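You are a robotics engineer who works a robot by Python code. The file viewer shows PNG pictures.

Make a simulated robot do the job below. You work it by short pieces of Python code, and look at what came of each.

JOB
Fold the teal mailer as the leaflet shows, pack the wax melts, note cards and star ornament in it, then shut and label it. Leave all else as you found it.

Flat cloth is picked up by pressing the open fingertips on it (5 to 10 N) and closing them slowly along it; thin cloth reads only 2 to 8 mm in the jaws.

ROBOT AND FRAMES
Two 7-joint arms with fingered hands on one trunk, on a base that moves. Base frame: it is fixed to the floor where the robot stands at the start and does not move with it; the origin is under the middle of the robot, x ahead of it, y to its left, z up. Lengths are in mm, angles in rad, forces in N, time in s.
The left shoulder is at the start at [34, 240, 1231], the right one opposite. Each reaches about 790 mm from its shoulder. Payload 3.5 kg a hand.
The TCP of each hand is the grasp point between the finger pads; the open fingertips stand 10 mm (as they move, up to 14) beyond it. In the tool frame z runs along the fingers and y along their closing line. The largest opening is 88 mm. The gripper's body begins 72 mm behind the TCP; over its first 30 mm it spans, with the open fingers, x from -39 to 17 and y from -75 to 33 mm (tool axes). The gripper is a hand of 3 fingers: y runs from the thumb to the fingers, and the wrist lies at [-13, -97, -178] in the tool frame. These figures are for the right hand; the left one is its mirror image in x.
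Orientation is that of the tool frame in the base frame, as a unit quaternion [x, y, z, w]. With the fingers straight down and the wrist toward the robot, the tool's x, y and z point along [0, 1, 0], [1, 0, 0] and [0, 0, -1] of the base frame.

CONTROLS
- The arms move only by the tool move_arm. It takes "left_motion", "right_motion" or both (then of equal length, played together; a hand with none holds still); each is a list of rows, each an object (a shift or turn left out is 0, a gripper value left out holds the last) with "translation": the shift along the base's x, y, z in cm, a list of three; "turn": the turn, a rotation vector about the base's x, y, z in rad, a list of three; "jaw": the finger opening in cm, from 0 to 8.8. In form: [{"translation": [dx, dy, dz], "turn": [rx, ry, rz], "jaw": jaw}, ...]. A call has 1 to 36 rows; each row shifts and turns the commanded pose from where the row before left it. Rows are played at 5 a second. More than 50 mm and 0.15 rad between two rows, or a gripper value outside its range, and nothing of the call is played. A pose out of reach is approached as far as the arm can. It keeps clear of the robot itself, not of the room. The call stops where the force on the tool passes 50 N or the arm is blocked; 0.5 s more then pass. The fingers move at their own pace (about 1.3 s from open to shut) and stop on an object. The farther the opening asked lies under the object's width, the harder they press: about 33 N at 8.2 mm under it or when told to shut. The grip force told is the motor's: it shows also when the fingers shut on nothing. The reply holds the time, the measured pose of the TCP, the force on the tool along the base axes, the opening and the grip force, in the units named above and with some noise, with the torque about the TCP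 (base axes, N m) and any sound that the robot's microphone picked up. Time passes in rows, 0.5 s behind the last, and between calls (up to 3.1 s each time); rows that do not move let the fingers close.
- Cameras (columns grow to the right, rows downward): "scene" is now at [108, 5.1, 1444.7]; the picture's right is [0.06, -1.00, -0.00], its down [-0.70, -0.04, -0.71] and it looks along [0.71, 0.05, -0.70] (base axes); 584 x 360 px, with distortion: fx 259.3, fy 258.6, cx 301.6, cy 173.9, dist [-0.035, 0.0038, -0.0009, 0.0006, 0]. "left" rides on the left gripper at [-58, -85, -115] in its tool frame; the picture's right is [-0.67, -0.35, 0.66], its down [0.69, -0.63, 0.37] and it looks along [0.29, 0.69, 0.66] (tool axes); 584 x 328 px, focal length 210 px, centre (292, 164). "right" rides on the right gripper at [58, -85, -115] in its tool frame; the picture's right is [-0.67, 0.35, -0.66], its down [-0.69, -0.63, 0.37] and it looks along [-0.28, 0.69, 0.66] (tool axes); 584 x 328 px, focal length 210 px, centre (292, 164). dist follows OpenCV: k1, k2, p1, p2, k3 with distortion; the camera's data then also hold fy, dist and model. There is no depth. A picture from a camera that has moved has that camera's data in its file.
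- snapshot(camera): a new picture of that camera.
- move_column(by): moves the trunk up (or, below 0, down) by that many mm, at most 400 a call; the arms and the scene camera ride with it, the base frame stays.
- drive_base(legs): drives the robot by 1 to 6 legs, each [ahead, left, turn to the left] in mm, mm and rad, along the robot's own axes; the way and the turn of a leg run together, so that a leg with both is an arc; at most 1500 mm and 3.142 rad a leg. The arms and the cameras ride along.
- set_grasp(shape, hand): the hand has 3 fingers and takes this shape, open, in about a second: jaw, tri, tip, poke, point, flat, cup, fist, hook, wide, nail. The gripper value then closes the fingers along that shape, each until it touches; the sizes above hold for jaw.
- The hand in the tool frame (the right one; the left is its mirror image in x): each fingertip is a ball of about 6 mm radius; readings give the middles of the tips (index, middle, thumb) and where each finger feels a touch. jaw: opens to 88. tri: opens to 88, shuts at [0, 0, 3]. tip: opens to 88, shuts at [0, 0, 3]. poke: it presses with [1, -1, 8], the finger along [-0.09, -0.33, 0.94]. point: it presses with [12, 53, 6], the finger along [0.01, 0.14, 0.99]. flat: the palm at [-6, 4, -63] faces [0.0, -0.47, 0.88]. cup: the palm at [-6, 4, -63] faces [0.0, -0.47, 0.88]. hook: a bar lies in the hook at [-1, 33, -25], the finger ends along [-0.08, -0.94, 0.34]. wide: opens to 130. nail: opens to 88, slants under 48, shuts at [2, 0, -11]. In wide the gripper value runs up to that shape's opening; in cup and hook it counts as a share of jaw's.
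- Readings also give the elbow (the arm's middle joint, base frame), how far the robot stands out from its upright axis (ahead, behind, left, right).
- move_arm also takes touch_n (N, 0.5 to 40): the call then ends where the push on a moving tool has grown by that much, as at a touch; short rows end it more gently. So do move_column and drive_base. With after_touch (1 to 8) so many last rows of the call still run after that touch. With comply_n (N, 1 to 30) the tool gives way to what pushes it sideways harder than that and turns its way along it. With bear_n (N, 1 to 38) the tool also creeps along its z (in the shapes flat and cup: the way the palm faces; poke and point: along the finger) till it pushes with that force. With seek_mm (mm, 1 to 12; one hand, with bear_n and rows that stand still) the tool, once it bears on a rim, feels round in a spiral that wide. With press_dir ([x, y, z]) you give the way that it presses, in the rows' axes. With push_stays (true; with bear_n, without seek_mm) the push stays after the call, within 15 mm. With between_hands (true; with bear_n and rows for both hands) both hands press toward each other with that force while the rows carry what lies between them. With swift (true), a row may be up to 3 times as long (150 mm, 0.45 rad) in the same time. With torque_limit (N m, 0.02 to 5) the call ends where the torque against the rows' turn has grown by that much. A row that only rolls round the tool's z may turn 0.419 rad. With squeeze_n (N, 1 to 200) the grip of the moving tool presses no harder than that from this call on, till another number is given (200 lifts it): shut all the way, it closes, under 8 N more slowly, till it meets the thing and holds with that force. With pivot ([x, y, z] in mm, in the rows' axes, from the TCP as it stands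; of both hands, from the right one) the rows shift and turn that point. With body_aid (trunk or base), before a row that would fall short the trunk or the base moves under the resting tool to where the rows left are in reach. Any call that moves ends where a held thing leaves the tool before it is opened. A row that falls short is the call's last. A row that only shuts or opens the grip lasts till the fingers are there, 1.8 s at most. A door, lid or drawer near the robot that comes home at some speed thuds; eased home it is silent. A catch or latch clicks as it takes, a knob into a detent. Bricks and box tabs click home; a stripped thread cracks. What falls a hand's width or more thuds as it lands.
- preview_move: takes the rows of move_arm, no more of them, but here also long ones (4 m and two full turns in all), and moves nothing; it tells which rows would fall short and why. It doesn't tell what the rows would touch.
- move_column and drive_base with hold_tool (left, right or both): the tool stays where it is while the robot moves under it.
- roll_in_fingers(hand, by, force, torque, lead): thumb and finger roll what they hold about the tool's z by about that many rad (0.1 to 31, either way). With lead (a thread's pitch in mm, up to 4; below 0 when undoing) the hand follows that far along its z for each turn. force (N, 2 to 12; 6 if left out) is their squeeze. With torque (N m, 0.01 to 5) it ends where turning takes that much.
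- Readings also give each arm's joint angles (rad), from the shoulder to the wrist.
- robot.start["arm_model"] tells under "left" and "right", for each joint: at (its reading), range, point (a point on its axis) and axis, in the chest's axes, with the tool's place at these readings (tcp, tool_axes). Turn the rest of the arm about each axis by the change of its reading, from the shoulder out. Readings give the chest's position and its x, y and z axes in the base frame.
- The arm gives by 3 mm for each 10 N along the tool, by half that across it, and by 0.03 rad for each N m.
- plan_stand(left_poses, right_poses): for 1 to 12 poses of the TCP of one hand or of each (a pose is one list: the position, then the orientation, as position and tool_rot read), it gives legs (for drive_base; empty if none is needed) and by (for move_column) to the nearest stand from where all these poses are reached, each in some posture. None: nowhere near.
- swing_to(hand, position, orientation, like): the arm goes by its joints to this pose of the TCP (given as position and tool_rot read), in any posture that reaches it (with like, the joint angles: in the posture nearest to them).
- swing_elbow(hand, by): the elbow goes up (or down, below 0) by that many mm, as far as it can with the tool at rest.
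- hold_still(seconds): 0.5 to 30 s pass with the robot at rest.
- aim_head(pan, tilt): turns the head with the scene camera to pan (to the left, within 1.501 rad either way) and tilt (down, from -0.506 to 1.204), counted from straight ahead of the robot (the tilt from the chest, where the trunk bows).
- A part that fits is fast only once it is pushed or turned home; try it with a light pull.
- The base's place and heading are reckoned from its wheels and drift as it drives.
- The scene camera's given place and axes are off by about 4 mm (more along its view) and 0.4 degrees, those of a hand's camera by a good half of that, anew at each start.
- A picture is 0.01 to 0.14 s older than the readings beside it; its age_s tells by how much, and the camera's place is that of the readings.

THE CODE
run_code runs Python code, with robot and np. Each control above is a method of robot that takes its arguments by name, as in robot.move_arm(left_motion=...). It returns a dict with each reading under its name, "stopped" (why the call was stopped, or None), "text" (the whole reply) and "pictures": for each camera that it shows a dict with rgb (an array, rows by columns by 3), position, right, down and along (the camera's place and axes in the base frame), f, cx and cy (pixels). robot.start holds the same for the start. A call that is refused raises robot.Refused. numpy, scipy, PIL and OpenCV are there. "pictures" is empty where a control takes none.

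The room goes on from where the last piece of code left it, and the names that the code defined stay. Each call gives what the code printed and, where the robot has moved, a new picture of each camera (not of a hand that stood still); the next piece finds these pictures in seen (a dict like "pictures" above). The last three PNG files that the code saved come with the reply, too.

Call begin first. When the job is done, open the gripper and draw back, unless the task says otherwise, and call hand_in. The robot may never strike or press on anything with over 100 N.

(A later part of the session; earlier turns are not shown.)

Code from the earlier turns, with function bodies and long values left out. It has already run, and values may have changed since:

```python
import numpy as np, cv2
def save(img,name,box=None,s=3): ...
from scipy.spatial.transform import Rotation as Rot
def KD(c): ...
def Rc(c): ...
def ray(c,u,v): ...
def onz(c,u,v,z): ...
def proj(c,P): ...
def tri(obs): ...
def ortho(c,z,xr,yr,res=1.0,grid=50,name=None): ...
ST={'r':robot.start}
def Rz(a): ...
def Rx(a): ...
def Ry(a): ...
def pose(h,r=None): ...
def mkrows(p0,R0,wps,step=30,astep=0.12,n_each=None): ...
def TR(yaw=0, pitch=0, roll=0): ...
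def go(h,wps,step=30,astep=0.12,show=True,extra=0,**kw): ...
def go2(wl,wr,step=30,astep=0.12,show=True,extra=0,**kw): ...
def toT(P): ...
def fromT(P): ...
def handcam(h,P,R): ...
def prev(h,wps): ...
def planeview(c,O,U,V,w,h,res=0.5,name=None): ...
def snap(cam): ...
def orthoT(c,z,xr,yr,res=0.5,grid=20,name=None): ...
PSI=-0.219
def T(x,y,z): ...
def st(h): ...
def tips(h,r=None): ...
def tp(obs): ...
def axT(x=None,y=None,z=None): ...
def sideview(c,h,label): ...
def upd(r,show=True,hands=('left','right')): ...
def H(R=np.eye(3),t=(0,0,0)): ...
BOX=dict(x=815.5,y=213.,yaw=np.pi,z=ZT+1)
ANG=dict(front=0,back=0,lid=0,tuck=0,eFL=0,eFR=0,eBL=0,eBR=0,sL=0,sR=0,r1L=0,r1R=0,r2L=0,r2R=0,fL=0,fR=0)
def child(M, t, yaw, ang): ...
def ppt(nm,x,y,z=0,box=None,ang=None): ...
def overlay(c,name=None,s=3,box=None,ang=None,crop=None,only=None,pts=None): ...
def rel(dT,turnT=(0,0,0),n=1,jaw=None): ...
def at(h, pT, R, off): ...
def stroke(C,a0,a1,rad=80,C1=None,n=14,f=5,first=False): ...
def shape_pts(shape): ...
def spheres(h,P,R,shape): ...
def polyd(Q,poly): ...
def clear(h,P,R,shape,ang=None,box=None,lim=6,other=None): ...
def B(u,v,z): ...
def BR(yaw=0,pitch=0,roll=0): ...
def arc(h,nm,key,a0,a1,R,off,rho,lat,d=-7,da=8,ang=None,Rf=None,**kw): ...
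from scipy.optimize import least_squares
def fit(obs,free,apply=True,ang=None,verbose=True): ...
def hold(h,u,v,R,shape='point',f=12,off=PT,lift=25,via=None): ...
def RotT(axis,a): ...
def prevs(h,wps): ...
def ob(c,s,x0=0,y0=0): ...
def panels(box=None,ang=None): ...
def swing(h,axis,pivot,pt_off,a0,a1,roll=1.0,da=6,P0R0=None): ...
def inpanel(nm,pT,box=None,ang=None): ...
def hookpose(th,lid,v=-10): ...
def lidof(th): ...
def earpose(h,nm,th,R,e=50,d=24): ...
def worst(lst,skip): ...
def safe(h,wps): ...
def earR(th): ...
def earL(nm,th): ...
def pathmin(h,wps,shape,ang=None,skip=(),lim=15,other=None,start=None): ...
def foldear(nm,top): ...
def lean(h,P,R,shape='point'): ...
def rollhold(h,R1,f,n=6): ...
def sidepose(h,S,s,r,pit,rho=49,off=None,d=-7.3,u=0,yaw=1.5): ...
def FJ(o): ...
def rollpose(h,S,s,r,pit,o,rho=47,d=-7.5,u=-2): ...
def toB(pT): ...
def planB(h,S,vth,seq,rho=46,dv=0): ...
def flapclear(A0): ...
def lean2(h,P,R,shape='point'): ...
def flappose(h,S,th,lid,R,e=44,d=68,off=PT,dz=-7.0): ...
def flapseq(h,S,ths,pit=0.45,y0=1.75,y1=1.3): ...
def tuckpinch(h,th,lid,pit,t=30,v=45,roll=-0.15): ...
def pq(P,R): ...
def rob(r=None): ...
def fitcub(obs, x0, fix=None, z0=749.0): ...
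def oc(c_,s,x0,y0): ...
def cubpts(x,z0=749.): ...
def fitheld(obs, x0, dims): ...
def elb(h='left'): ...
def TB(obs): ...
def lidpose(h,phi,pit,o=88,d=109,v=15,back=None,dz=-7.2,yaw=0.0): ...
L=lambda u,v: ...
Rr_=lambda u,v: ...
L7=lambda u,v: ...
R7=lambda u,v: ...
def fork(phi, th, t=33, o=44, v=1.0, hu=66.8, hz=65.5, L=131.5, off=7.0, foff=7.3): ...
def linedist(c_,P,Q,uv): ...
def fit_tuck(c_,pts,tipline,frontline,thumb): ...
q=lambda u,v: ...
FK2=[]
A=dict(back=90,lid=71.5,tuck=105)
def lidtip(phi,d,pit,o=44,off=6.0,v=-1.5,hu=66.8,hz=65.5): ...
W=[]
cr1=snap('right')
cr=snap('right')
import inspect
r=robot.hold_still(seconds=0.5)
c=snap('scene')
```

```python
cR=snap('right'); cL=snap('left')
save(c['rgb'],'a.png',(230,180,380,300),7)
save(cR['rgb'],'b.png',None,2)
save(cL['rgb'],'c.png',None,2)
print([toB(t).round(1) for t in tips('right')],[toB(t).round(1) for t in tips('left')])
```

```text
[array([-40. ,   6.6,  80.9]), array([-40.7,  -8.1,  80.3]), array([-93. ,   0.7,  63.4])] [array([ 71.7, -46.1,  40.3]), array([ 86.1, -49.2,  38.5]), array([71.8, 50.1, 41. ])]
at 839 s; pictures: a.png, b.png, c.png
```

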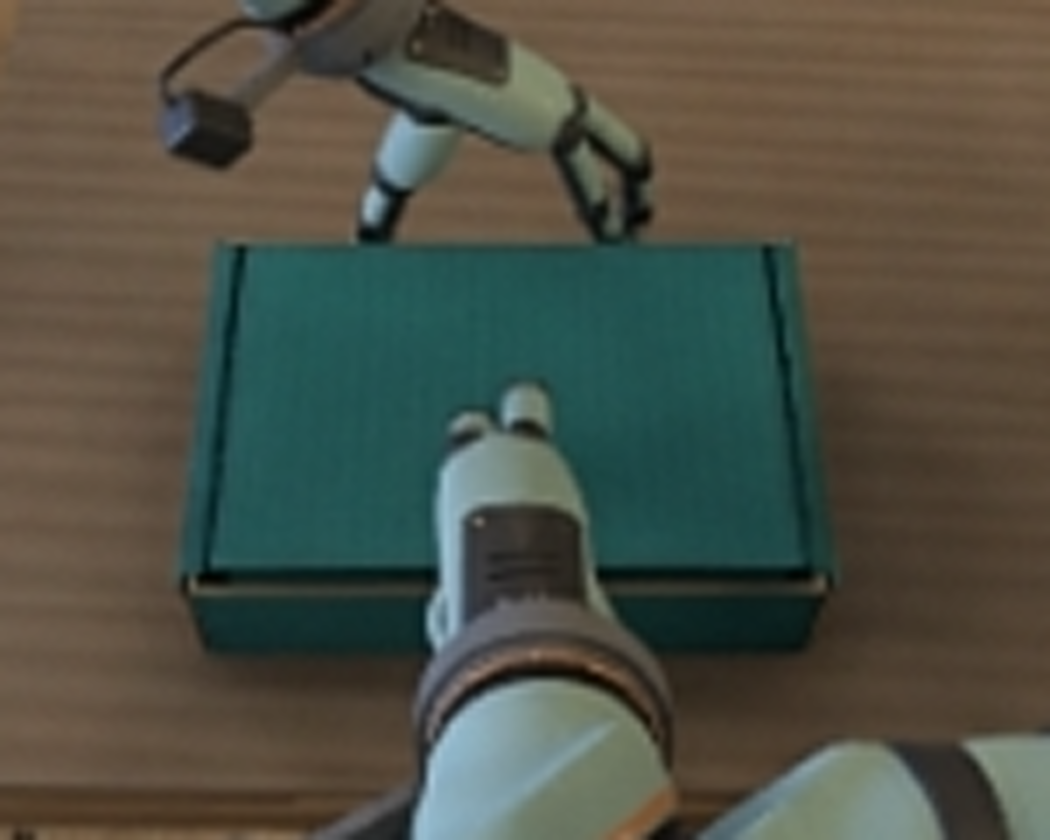

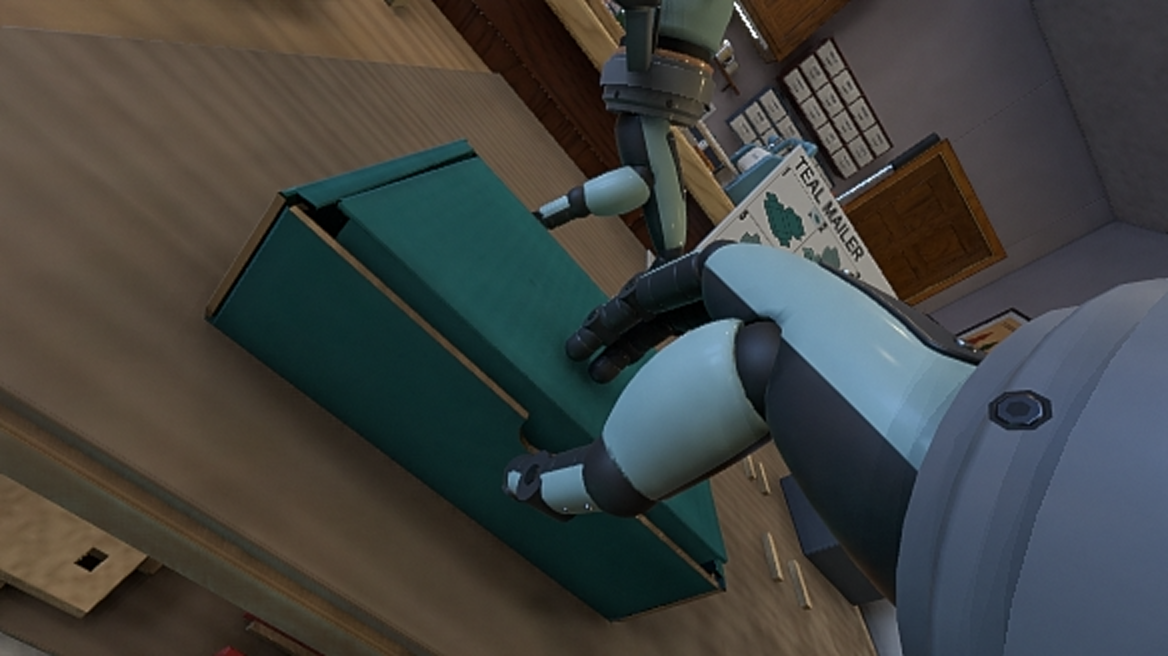

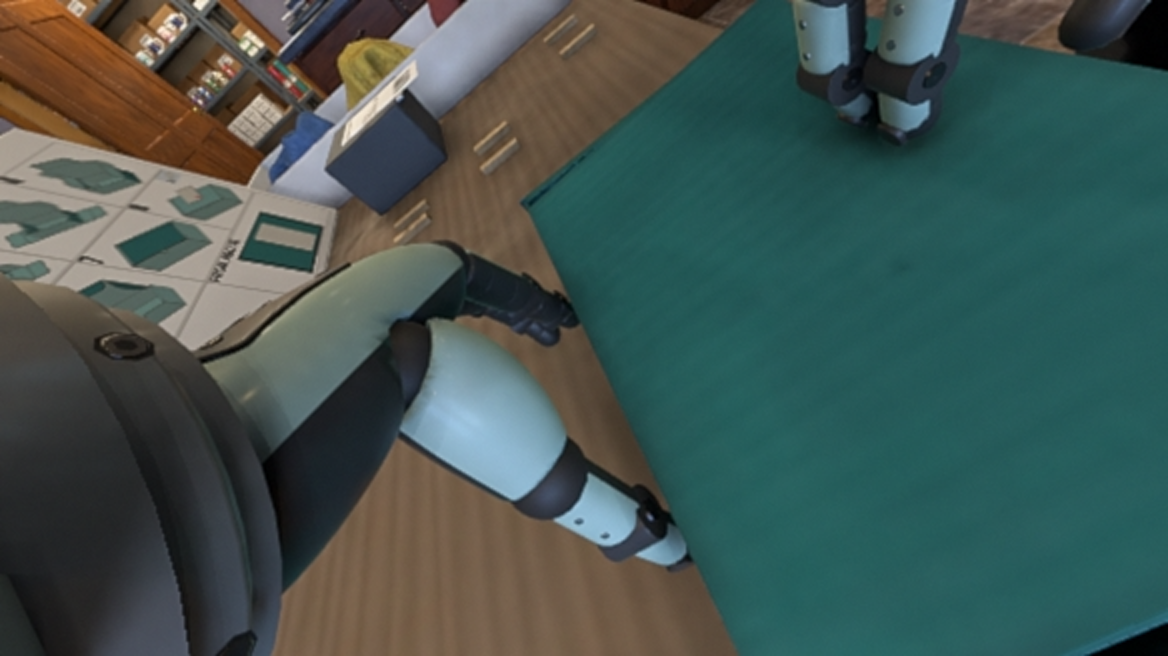

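```python
for k in range(5):
    r=robot.move_arm(right_motion=rel((0,0,-2))+[{}]*3,touch_n=8)
    upd(r,False)
    print(k,[toB(t).round(1) for t in tips('right')[:2]],toT(r['right_mean force']).round(2) if 'right_mean force' in r else toT(r['right_wrist_force']).round(1),r['stopped'], r.get('right_touch'))
    if r['stopped']: break
cR=snap('right')
save(cR['rgb'],'b.png',(80,50,400,328),4)
```

```text
> stops so far: 1
0 [array([-38.4,   4.5,  79. ]), array([-37.2,  -9.7,  77.4])] [ 0.14 -0.16  1.48] None [None, [-7.3, 28.6, 9.4], None]
  > stops so far: 1
1 [array([-39.6,   6.1,  77.4]), array([-39.3,  -8.2,  75.5])] [-0.05 -0.79  0.86] None [None, [-6.6, 26.7, 11.4], None]
  > stops so far: 1
2 [array([-39.5,   6.2,  75.3]), array([-40. ,  -9. ,  73.8])] [0.46 0.42 1.23] None [None, [-7.2, 26.9, 10.1], None]
  > stops so far: 1
3 [array([-39.1,   5.9,  73.3]), array([-39.5,  -8.6,  72.5])] [-0.51  0.14  1.28] None [None, [-7.1, 27.2, 9.6], None]
  > stops so far: 1
4 [array([-39.1,   7. ,  71.1]), array([-39.5,  -7.5,  70.3])] [-0.67  0.15  1.05] None None
at 847 s; pictures: scene, right, b.png
```

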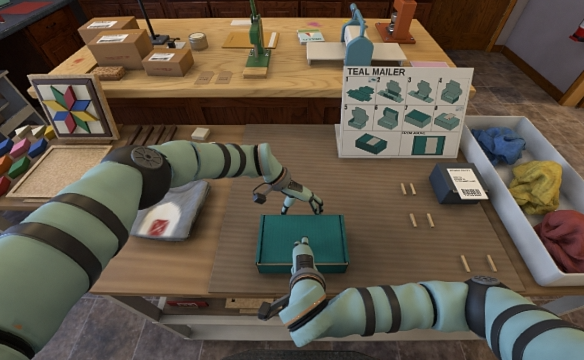

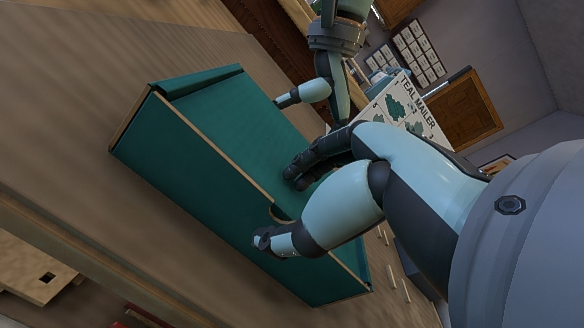

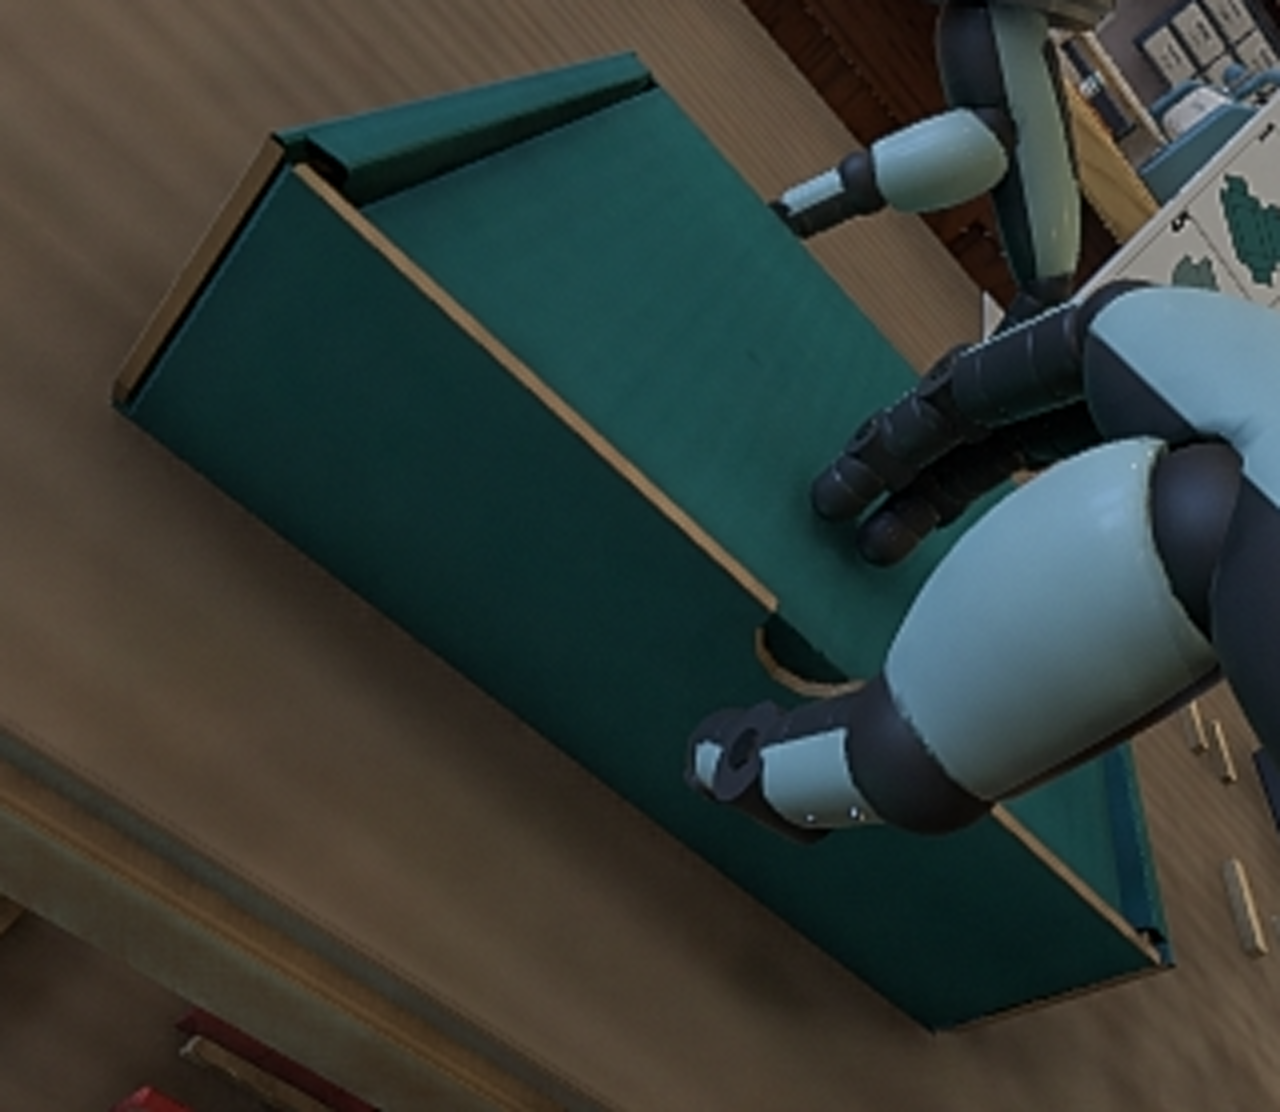

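```python
r=robot.move_arm(right_motion=rel((0,0,30),n=6)+[{}]*3)
upd(r)
cR=snap('right')
save(cR['rgb'],'b.png',(80,50,400,328),4)
cL=snap('left')
save(cL['rgb'],'c.png',None,2)
```

```text
t=850.6
 left: T=[688.1 232.  791.5] F=[ 0.3 -0.5 -0.1] gap=80.8 gf=0.2 elbow=[ 531.  465. 1130.]
 right: T=[547.1 231.5 842.8] F=[-0.   0.5 -0.6] gap=44.3 gf=0.0 elbow=[410. -67. 957.]
  > left_mean force: [0.01, 0.14, -0.02]
  > right_mean force: [0.16, 0.26, 0.02]
  > stops so far: 1
at 852 s; pictures: scene, right, b.png, c.png
```

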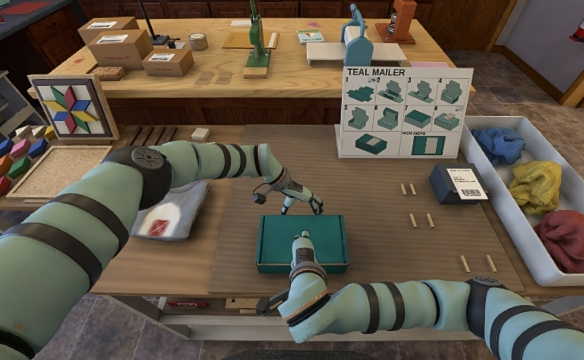

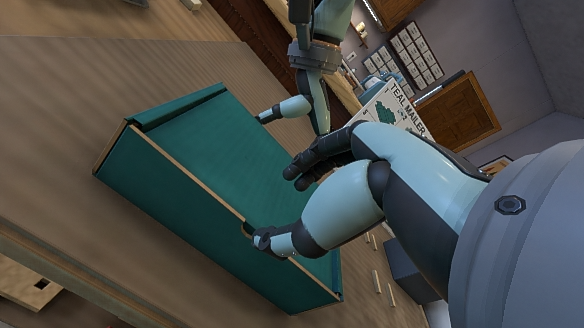

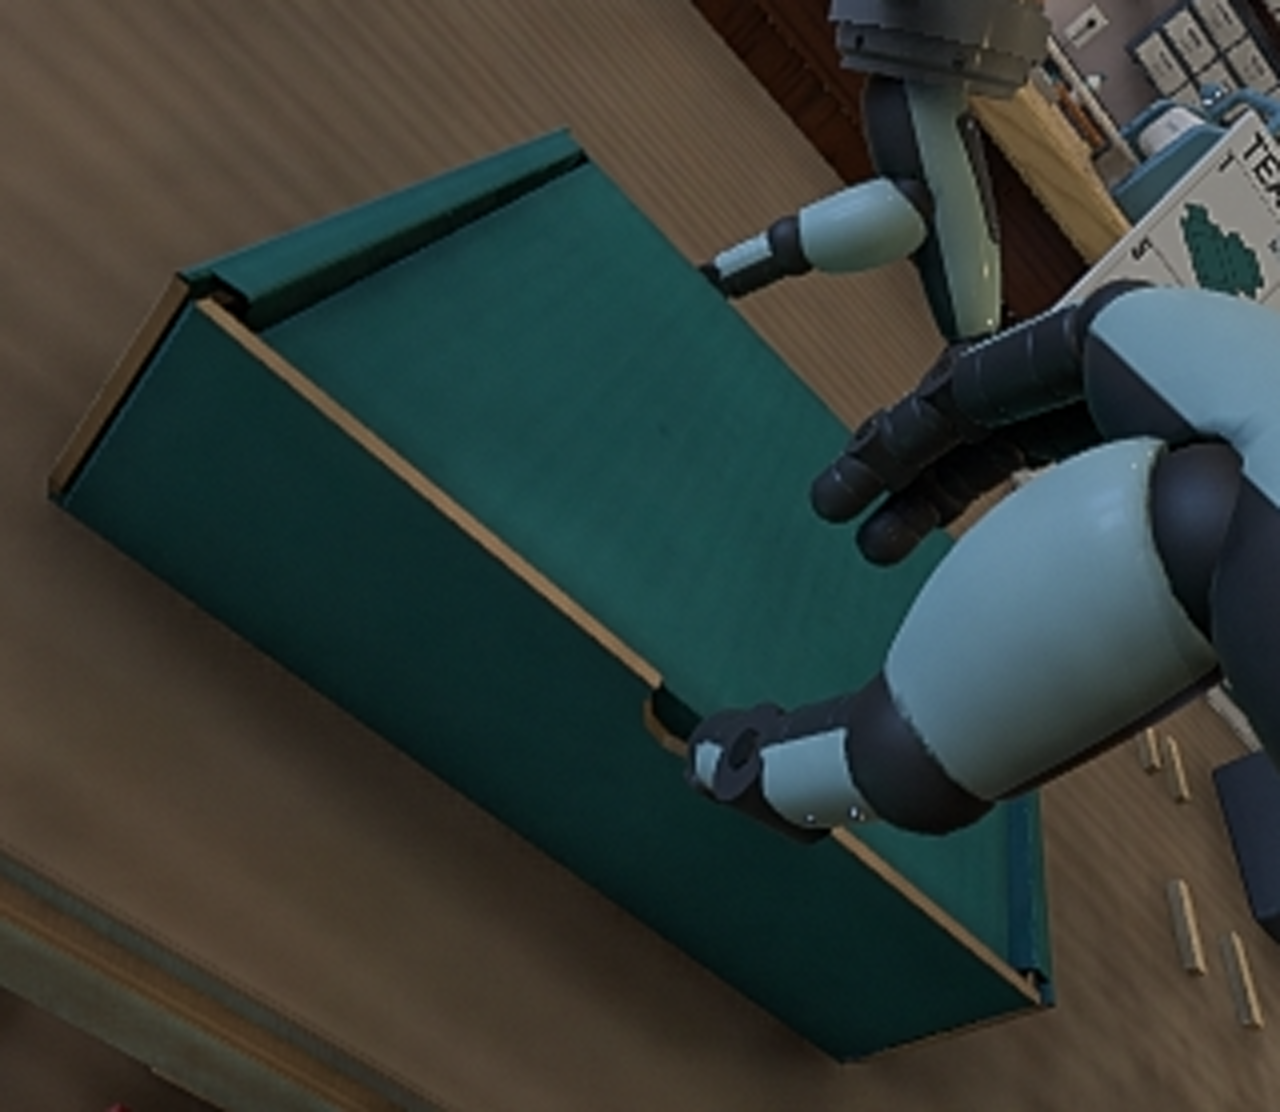

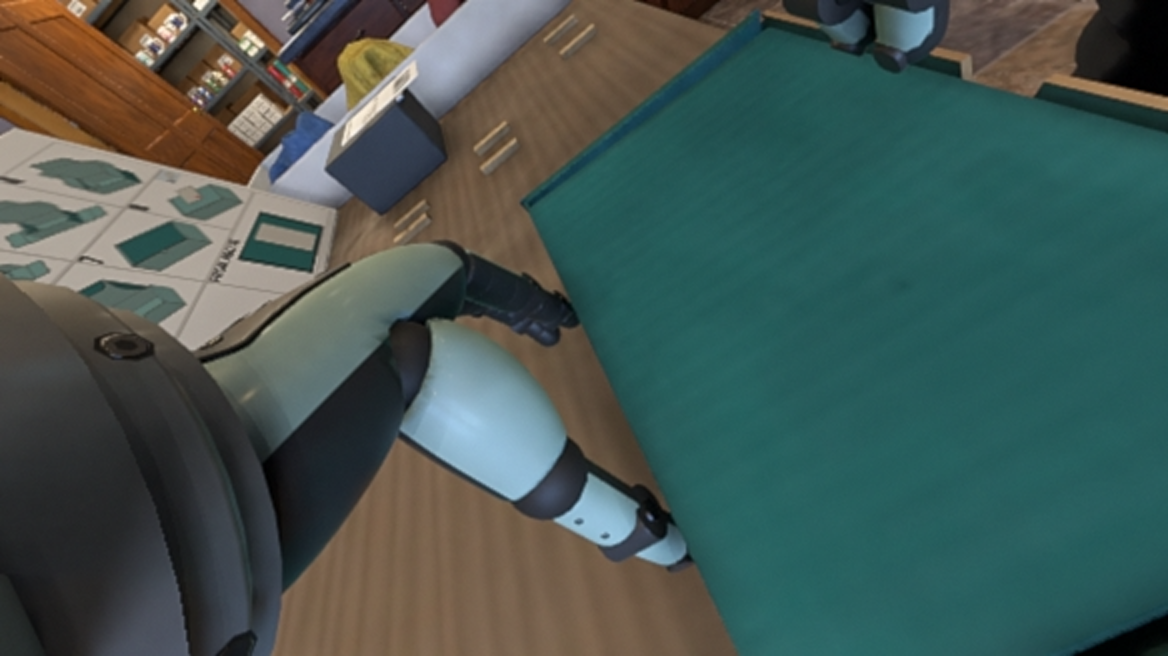

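```python
ANG.update(back=90,lid=91.5,tuck=88)
overlay(cR,'a.png',s=4,crop=(80,50,400,328))
overlay(cL,'b.png',s=2)
```

```text
at 852 s; pictures: a.png, b.png
```

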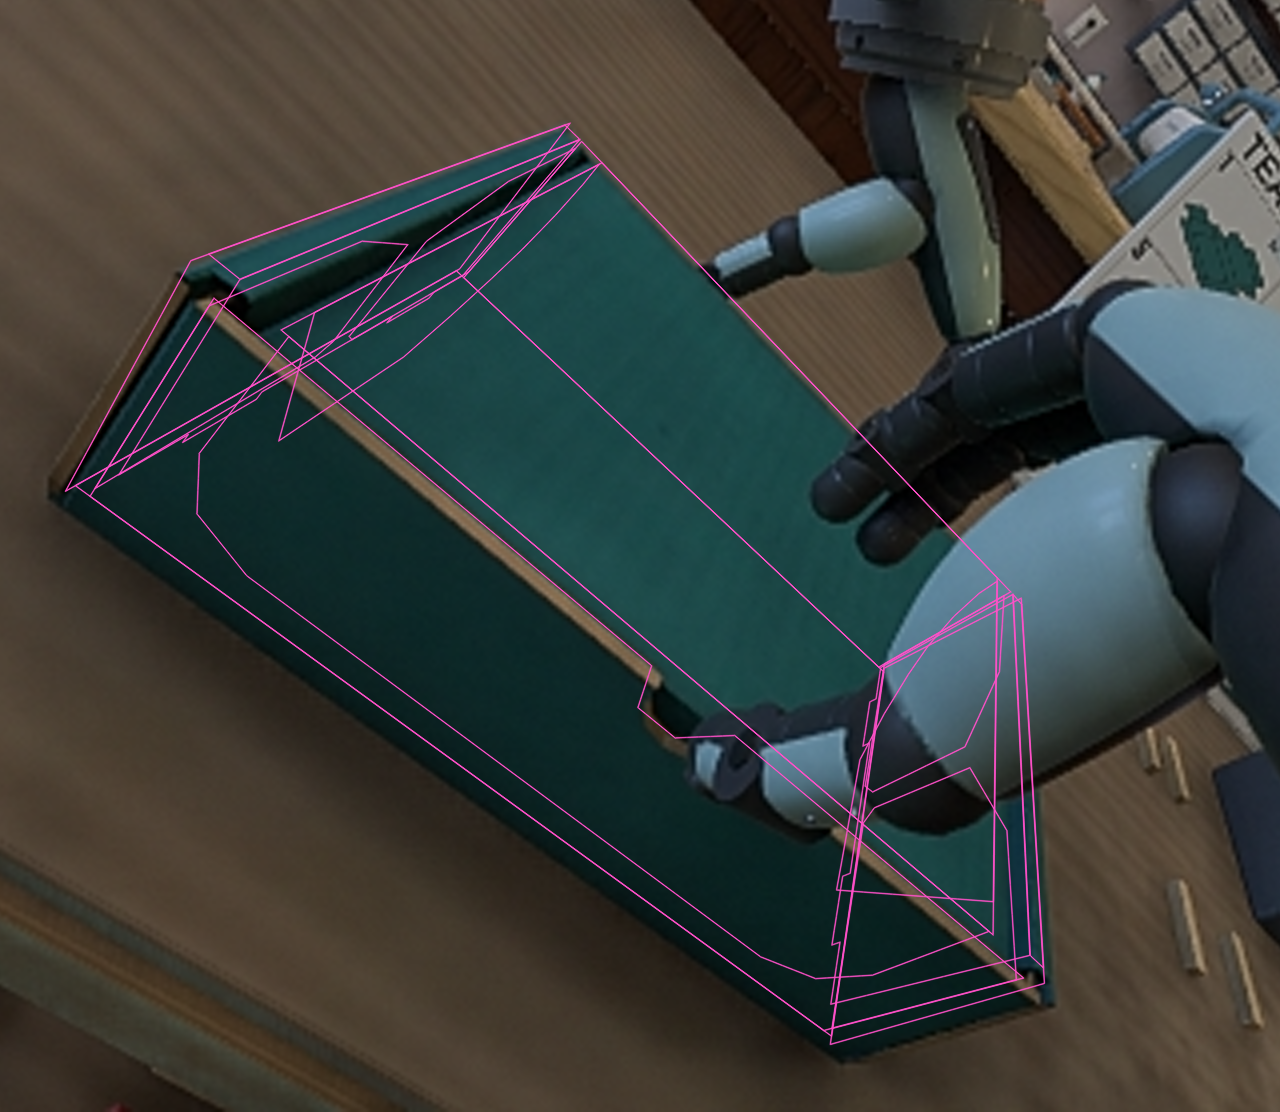

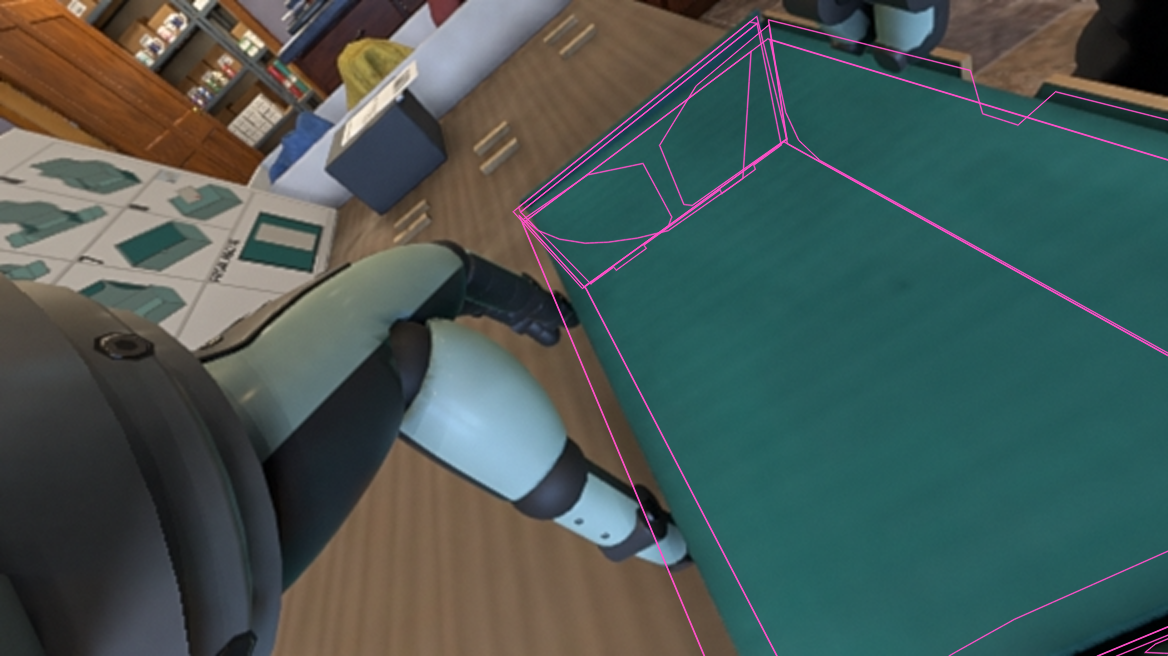

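```python
BOX['x']=609.5
PL,RL=pose('left')
w=[(PL+fromT((15,0,0)),RL),(PL+fromT((20,0,75)),RL),(T(*B(100,150,140)),RL)]
safe('left',w); print(pathmin('left',w,'jaw'))
go('left',w,step=20)
PR,RR=pose('right')
w=[(PR+fromT((0,0,70)),RR)]
safe('right',w); go('right',w)
print(rob() if callable(rob) else '')
```

```text
Traceback (most recent call last):
  File "code83", line 8, in pathmin
    for c in clear(h,P0+(P1-P0)*t,Rot.from_rotvec(rv*t).as_matrix()@R0,shape,ang,lim=lim,other=other):
             ~~~~~^^^^^^^^^^^^^^^^^^^^^^^^^^^^^^^^^^^^^^^^^^^^^^^^^^^^^^^^^^^^^^^^^^^^^^^^^^^^^^^^^^^
  File "code40", line 47, in clear
    C,rad,nm=spheres(h,P,R,shape); out=[]
             ~~~~~~~^^^^^^^^^^^^^
  File "code40", line 29, in spheres
    i,m,t=shape_pts(shape)
          ~~~~~~~~~^^^^^^^
  File "code40", line 23, in shape_pts
    return [np.array(a,float) for a in FING[shape]]
                                       ~~~~^^^^^^^
KeyError: 'jaw'
at 854 s; pictures: scene
```

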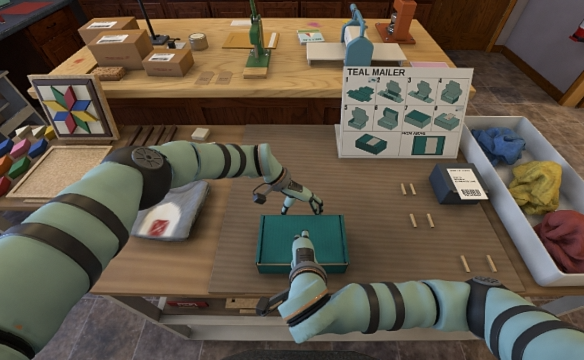

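```python
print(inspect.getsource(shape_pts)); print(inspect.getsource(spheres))
print(pathmin('left',w,88))
```

```text
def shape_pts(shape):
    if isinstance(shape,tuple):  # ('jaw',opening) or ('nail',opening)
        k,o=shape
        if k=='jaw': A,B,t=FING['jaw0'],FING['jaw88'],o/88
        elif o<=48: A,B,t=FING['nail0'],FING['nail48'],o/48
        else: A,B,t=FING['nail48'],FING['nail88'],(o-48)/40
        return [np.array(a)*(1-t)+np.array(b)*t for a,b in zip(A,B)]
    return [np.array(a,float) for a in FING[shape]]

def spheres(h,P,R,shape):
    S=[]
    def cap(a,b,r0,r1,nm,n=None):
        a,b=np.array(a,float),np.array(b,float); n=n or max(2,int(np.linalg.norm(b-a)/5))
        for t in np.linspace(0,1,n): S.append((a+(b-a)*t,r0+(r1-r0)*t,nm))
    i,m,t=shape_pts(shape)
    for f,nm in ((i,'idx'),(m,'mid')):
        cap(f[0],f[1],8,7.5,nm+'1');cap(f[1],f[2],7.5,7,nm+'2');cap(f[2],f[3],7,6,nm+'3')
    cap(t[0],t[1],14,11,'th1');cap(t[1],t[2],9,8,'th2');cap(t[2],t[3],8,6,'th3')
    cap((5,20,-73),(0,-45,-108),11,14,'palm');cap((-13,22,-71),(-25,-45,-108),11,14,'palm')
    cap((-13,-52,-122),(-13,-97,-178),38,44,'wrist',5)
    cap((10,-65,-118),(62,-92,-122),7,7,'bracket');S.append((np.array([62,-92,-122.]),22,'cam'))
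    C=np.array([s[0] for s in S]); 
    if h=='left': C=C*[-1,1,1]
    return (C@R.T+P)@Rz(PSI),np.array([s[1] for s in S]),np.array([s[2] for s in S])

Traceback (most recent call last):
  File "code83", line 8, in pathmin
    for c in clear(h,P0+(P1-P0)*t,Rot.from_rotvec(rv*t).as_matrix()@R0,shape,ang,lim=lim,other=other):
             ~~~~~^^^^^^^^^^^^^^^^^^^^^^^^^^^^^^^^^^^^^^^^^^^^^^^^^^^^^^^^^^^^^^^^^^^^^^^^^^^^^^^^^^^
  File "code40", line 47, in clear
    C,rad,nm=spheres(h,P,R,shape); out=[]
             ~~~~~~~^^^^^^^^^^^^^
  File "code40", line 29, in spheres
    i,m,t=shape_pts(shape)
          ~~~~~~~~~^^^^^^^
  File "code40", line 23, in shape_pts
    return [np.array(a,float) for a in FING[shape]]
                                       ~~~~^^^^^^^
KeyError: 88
at 854 s; pictures: none, as the robot has not moved
```

```python
print(pathmin('left',w,('jaw',88)))
go('left',w,step=20)
PR,RR=pose('right')
w=[(PR+fromT((0,0,70)),RR)]
safe('right',w); go('right',w)
print(rob())
```

```text
{}
  > stops so far: 1
t=858.7
 left: T=[706.  382.6 888.8] F=[-1.2 -0.2  0. ] gap=80.8 gf=0.0 elbow=[ 519.  573. 1217.]
  > stops so far: 1
  > stops so far: 1
t=859.7
 right: T=[546.4 232.1 912.1] F=[ 0.2 -0.1  0.3] gap=44.3 gf=0.0 elbow=[404. -49. 949.]
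  > stops so far: 1
axis T [178.6 230.7] heading 0.0 chest [ 180.  229. 1194.] shL [ 223.  469. 1189.] shR [ 224.  -11. 1190.] travel [-269.0, 185.0] out [624.0, 237.0, 421.0, 346.0]
None
at 860 s; pictures: scene, right, left
```

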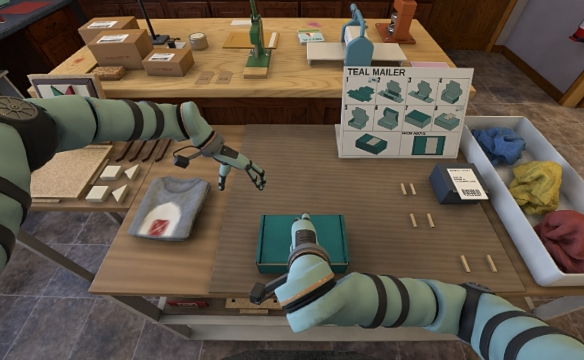

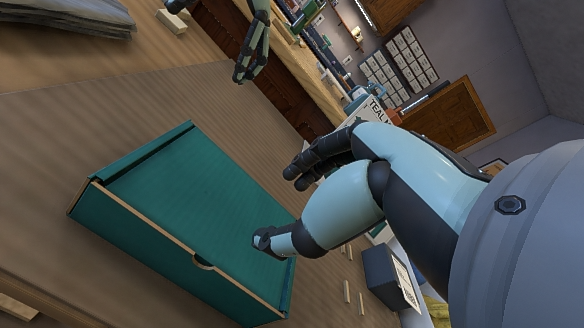

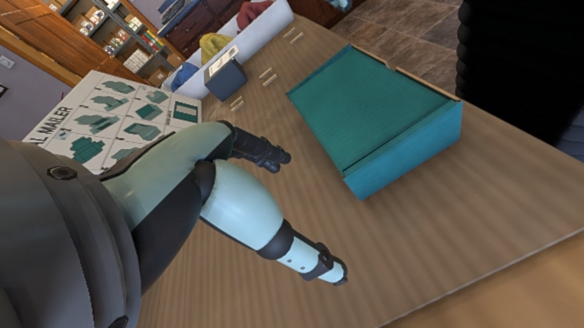

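```python
S=seen
save(S['scene']['rgb'],'a.png',(415,150,505,220),12)
save(S['right']['rgb'],'b.png',(345,225,445,325),10)
save(S['left']['rgb'],'c.png',(185,30,265,110),12)
K1={k:S[k] for k in S}
```

```text
at 860 s; pictures: a.png, b.png, c.png
```

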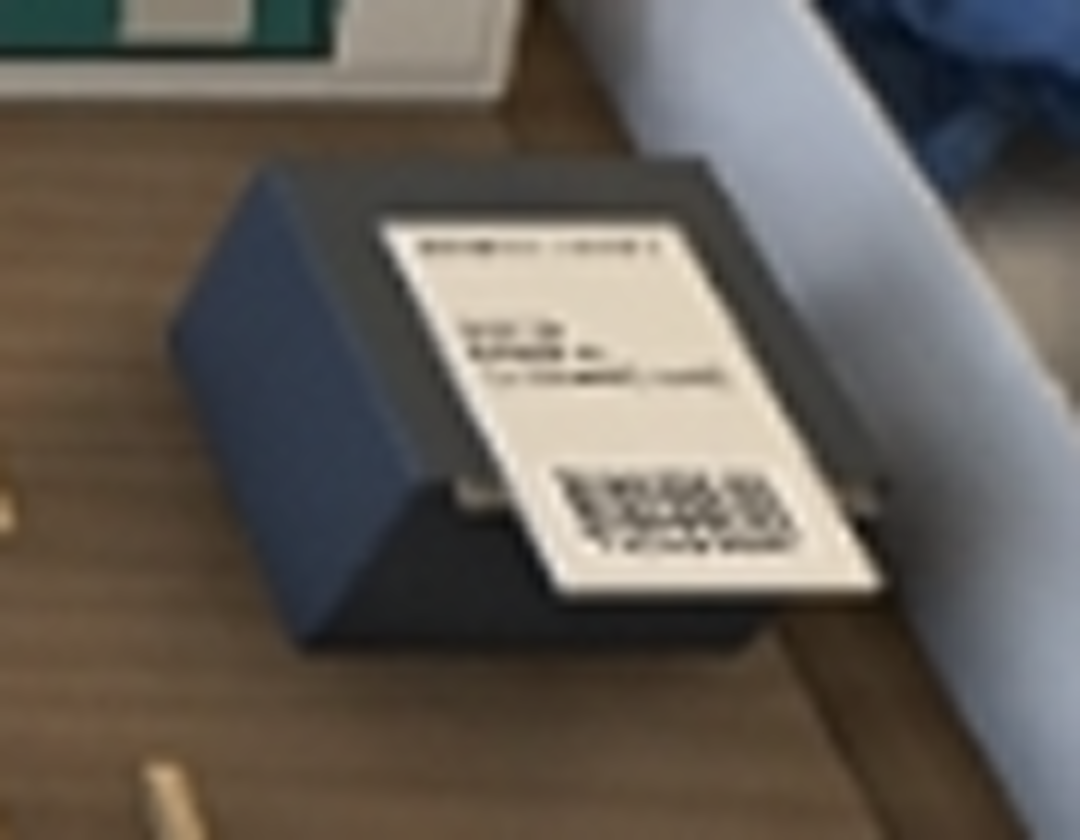

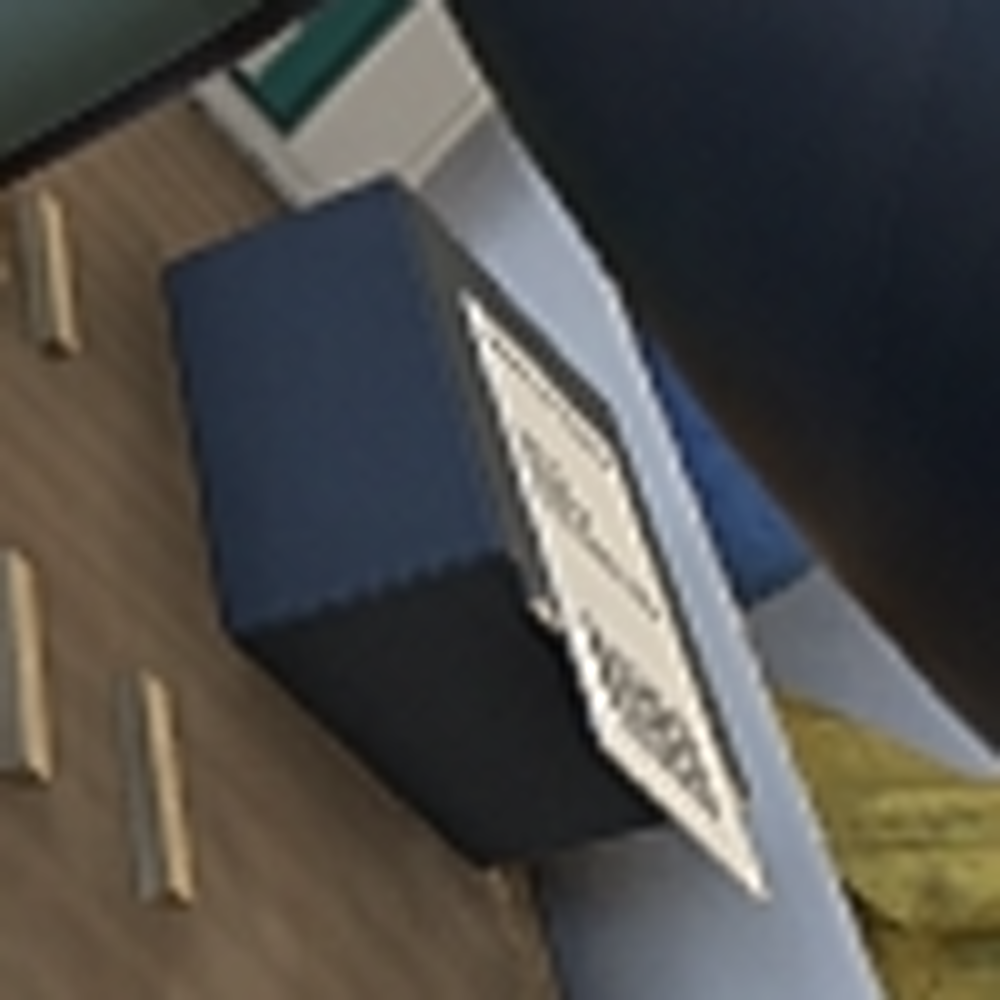

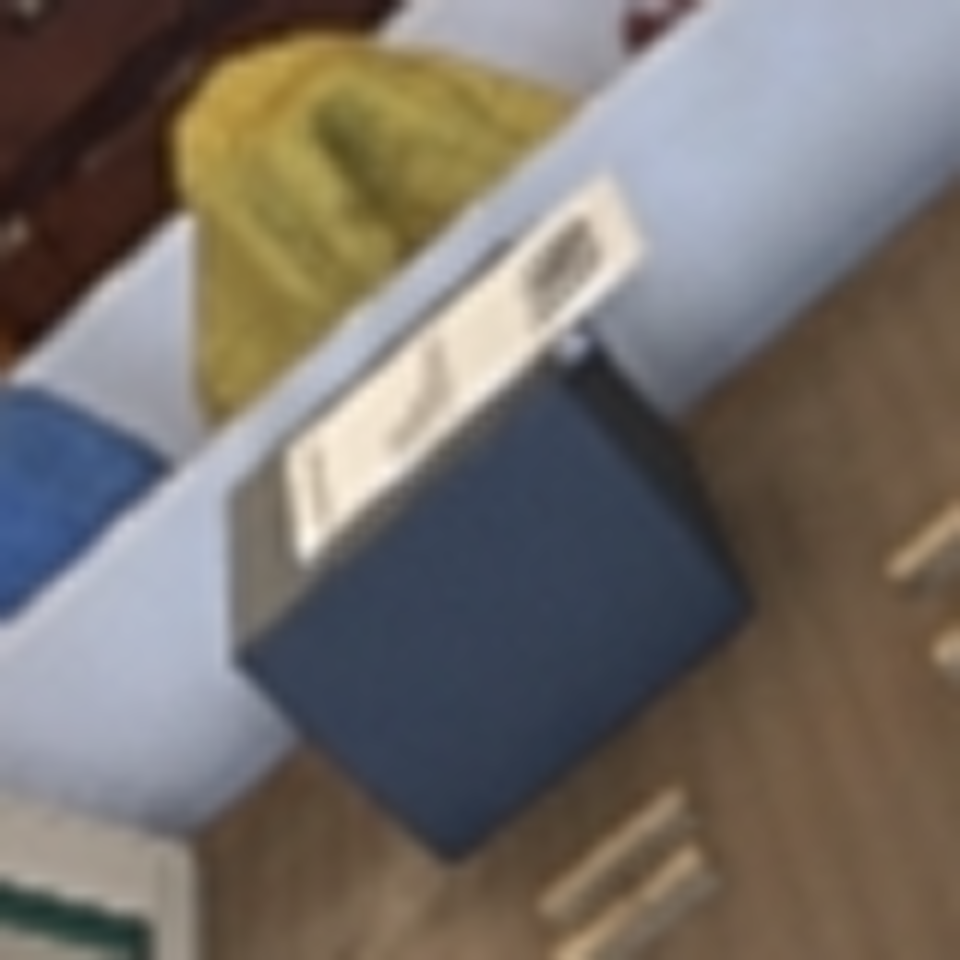

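```python
def px(c,s,x0,y0): return lambda u,v:(c,x0+(u+0.5)/s-0.5,y0+(v+0.5)/s-0.5)
a=px(K1['scene'],12,415,150); b=px(K1['right'],10,345,225); c_=px(K1['left'],12,185,30)
for nm,o in dict(FL=[a(380,222),b(462,288),c_(302,562)],FR=[a(680,222),b(618,440),c_(283,450)],NL=[a(558,595),b(598,748),c_(648,250)],NR=[a(884,590),b(770,903),c_(608,172)],
   sFLtop=[a(272,160),b(395,175),c_(233,655)],sNLtop=[a(420,482),b(503,553),c_(557,372)],sNLbot=[a(300,655),b(230,632),c_(755,603)],sFLbot=[a(168,340),b(165,272),c_(452,865)]).items():
    print(nm,tp(o))
```

```text
FL (array([ 837. , -211.1,  825.6]), array([1.3, 2. , 2.3]))
FR (array([ 837.4, -288. ,  827.8]), array([3. , 1.9, 2.9]))
NL (array([ 720.6, -210.9,  825.6]), array([1.8, 2.6, 4.3]))
NR (array([ 722.8, -288.5,  825.4]), array([2.6, 1.6, 3.4]))
sFLtop (array([ 860.8, -191.7,  824.4]), array([1.9, 2.8, 3.4]))
sNLtop (array([ 754.2, -191.4,  824.3]), array([1.4, 2.6, 3.8]))
sNLbot (array([ 753.9, -190.1,  754.2]), array([1.8, 2.7, 3.6]))
sFLbot (array([ 861.1, -192.1,  751.5]), array([1.3, 2.7, 3.5]))
at 860 s; pictures: none, as the robot has not moved
```

```python
M0U=np.array([[0,0,1],[-1,0,0],[0,-1,0]],float)
def RU(down=0,yaw=0,roll=0): return Rz(PSI+yaw)@Ry(down)@Rx(roll)@M0U
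def FK(h,q,r=None,chest=None):
    r=r or ST['r']; am=robot.start['arm_model'][h]
    pts=[np.array(p,float) for p in am['point']]; axs=[np.array(a,float) for a in am['axis']]
    Rt=np.eye(3); t=np.zeros(3); J=[]
    for i in range(7):
        Ri=Rot.from_rotvec(axs[i]/np.linalg.norm(axs[i])*(q[i]-am['at'][i])).as_matrix()
        J.append(Rt@pts[i]+t)
        t=t+Rt@(pts[i]-Ri@pts[i]); Rt=Rt@Ri
    C=np.array(r['chest axes']).T; c0=np.array(r['chest position']) if chest is None else chest
    return c0+C@(Rt@np.array(am['tcp'])+t), C@Rt@np.array(am['tool_axes']).T, [c0+C@j for j in J]
qn=np.array(ST['r']['right_joint angles']); P,R,J=FK('right',qn); print(P,pose('right')[0],toT(J[3]),toT(ST['r']['right_elbow']))
def IKs(h,P,R,n=40,chest=None,seed=0,q0=None):
    am=robot.start['arm_model'][h]; lo,hi=np.array(am['range']).T; rng=np.random.default_rng(seed); out=[]
    for k in range(n):
        s0=lo+(hi-lo)*rng.uniform(0.1,0.9,7) if q0 is None else np.clip(q0,lo+1e-3,hi-1e-3)
        def res(q):
            p,Rr,_=FK(h,q,chest=chest); return np.r_[(p-P)/100,Rot.from_matrix(Rr@R.T).as_rotvec(),0.01*(q-s0)]
        s=least_squares(res,s0,bounds=(lo,hi))
        if np.linalg.norm(res(s.x)[:6])<0.01:
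            _,_,J=FK(h,s.x,chest=chest); out.append((round(float(np.minimum(s.x-lo,hi-s.x).min()),2),s.x.round(2),toT(J[3]).round()))
        if q0 is not None: break
    return sorted(out,key=lambda x:-x[0])
for nm,(P,R) in dict(pick=(T(735,-250,826),RU()),place=(T(*B(-45,-20,90)),RU(0.25))).items():
    print(nm)
    for s in IKs('right',P,R,30)[:10]: print('  ',s)
```

```text
[583.416 107.361 913.84 ] [583.8 107.8 912.1] [403.798 -48.336 949.131] [403.713 -48.654 949.   ]
pick
   (1.09, array([ 0.53,  1.25, -1.04,  1.42,  0.  , -0.28, -1.48]), array([ 332., -278., 1096.]))
   (1.09, array([ 0.41,  1.19, -0.84,  1.42,  0.29, -0.29, -1.88]), array([ 317., -275., 1076.]))
   (1.09, array([ 0.64,  1.28, -1.23,  1.43, -0.24, -0.3 , -1.13]), array([ 345., -278., 1113.]))
   (0.97, array([ 0.88,  1.3 , -1.6 ,  1.43, -0.52, -0.38, -0.64]), array([ 373., -272., 1140.]))
   (0.39, array([ 0.84,  1.3 , -1.54,  1.43,  2.48,  0.36,  2.25]), array([ 368., -273., 1136.]))
   (0.35, array([ 0.17,  0.76, -0.08,  1.4 , -2.52,  0.62, -0.17]), array([ 275., -215.,  975.]))
   (0.34, array([ 0.16,  0.72, -0.02,  1.4 , -2.53,  0.66, -0.25]), array([ 275., -206.,  967.]))
   (0.32, array([ 0.94, -0.08,  1.69,  1.43,  0.55, -1.45,  2.06]), array([448.,  21., 985.]))
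   (0.32, array([ 0.82, -0.08,  1.51,  1.43,  0.62, -1.42,  2.18]), array([426.,  15., 964.]))
   (0.28, array([ 0.17,  0.57,  0.15,  1.4 , -2.58,  0.79, -0.47]), array([ 277., -175.,  944.]))
place
   (0.54, array([ 0.35,  0.18, -1.02,  1.98,  0.36, -2.01, -1.39]), array([313., -34., 904.]))
   (0.53, array([ 0.48,  0.26, -1.12,  1.98,  0.5 , -2.08, -1.19]), array([351., -50., 920.]))
   (0.5, array([ 0.23,  0.1 , -0.94,  1.97,  0.23, -1.94, -1.57]), array([279., -15., 894.]))
   (0.45, array([ 0.73,  0.35, -1.33,  1.99,  2.41,  2.12,  0.81]), array([417., -63., 962.]))
   (0.44, array([ 0.15,  0.04, -0.88,  1.97,  2.08,  1.87,  0.25]), array([256.,   2., 891.]))
   (0.41, array([ 0.12,  0.01, -0.86,  1.97,  0.1 , -1.84, -1.75]), array([246.,   9., 891.]))
   (0.17, array([ 2.07, -0.16, -2.4 ,  1.96, -2.68,  1.16,  2.7 ]), array([ 481.,  175., 1253.]))
   (0.01, array([-0.26, -0.39, -0.64,  1.95, -0.33, -1.41, -2.4 ]), array([153., 119., 926.]))
   (0.0, array([ 1.83,  0.07, -2.24,  1.97, -2.86,  1.46,  2.3 ]), array([ 524.,  100., 1213.]))
   (0.0, array([ 1.83,  0.07, -2.24,  1.97, -2.86,  1.45,  2.3 ]), array([ 524.,  100., 1213.]))
at 860 s; pictures: none, as the robot has not moved
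```

```python
PR,RR=pose('right')
w=[(T(546,200,980),RR),(T(600,-150,1000),TR(0,0.7))]
safe('right',w); go('right',w)
print(ST['r']['right_joint angles'])
Pf,Rf=T(620,-200,960),RU(0.3)
for s in IKs('right',Pf,Rf,20)[:6]: print(s)
```

```text
Traceback (most recent call last):
  File "code217", line 3, in <module>
    safe('right',w); go('right',w)
    ~~~~^^^^^^^^^^^
  File "code81", line 6, in safe
    if 'every row is in reach' not in t: raise RuntimeError(t)
                                         ^^^^^^^^^^^^^^^^^^^^^
RuntimeError: right hand would fall short: row 2 (row 2: joint 4 at its end (1 is at the shoulder); short by 297.0 mm and 0.332 rad; another posture of the arm reaches the last pose; with body_aid the robot looks for a place from which the rows are in reach)
at 862 s; pictures: scene
```

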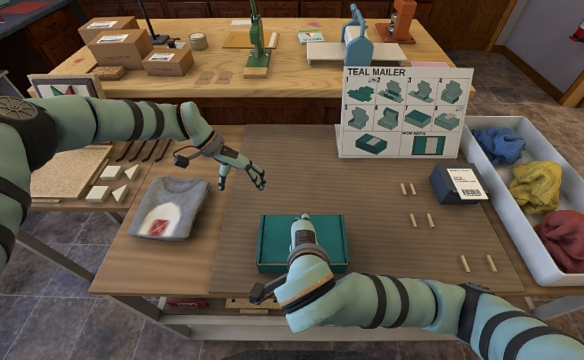

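```python
w=[(T(640,130,940),TR(0,0.45)),(T(730,-170,930),TR(0,0.5))]
safe('right',w); go('right',w)
print(ST['r']['right_joint angles'])
V1=snap('right'); save(V1['rgb'],'a.png',None,3)
```

```text
> stops so far: 1
t=867.8
 right: T=[ 731.6 -170.4  932.1] F=[-0.2  0.2  1. ] gap=44.3 gf=0.1 elbow=[ 328. -297. 1178.]
  > stops so far: 1
[0.735, 1.491, -1.101, 1.852, 0.044, -0.606, 1.941]
at 868 s; pictures: scene, right, a.png
```

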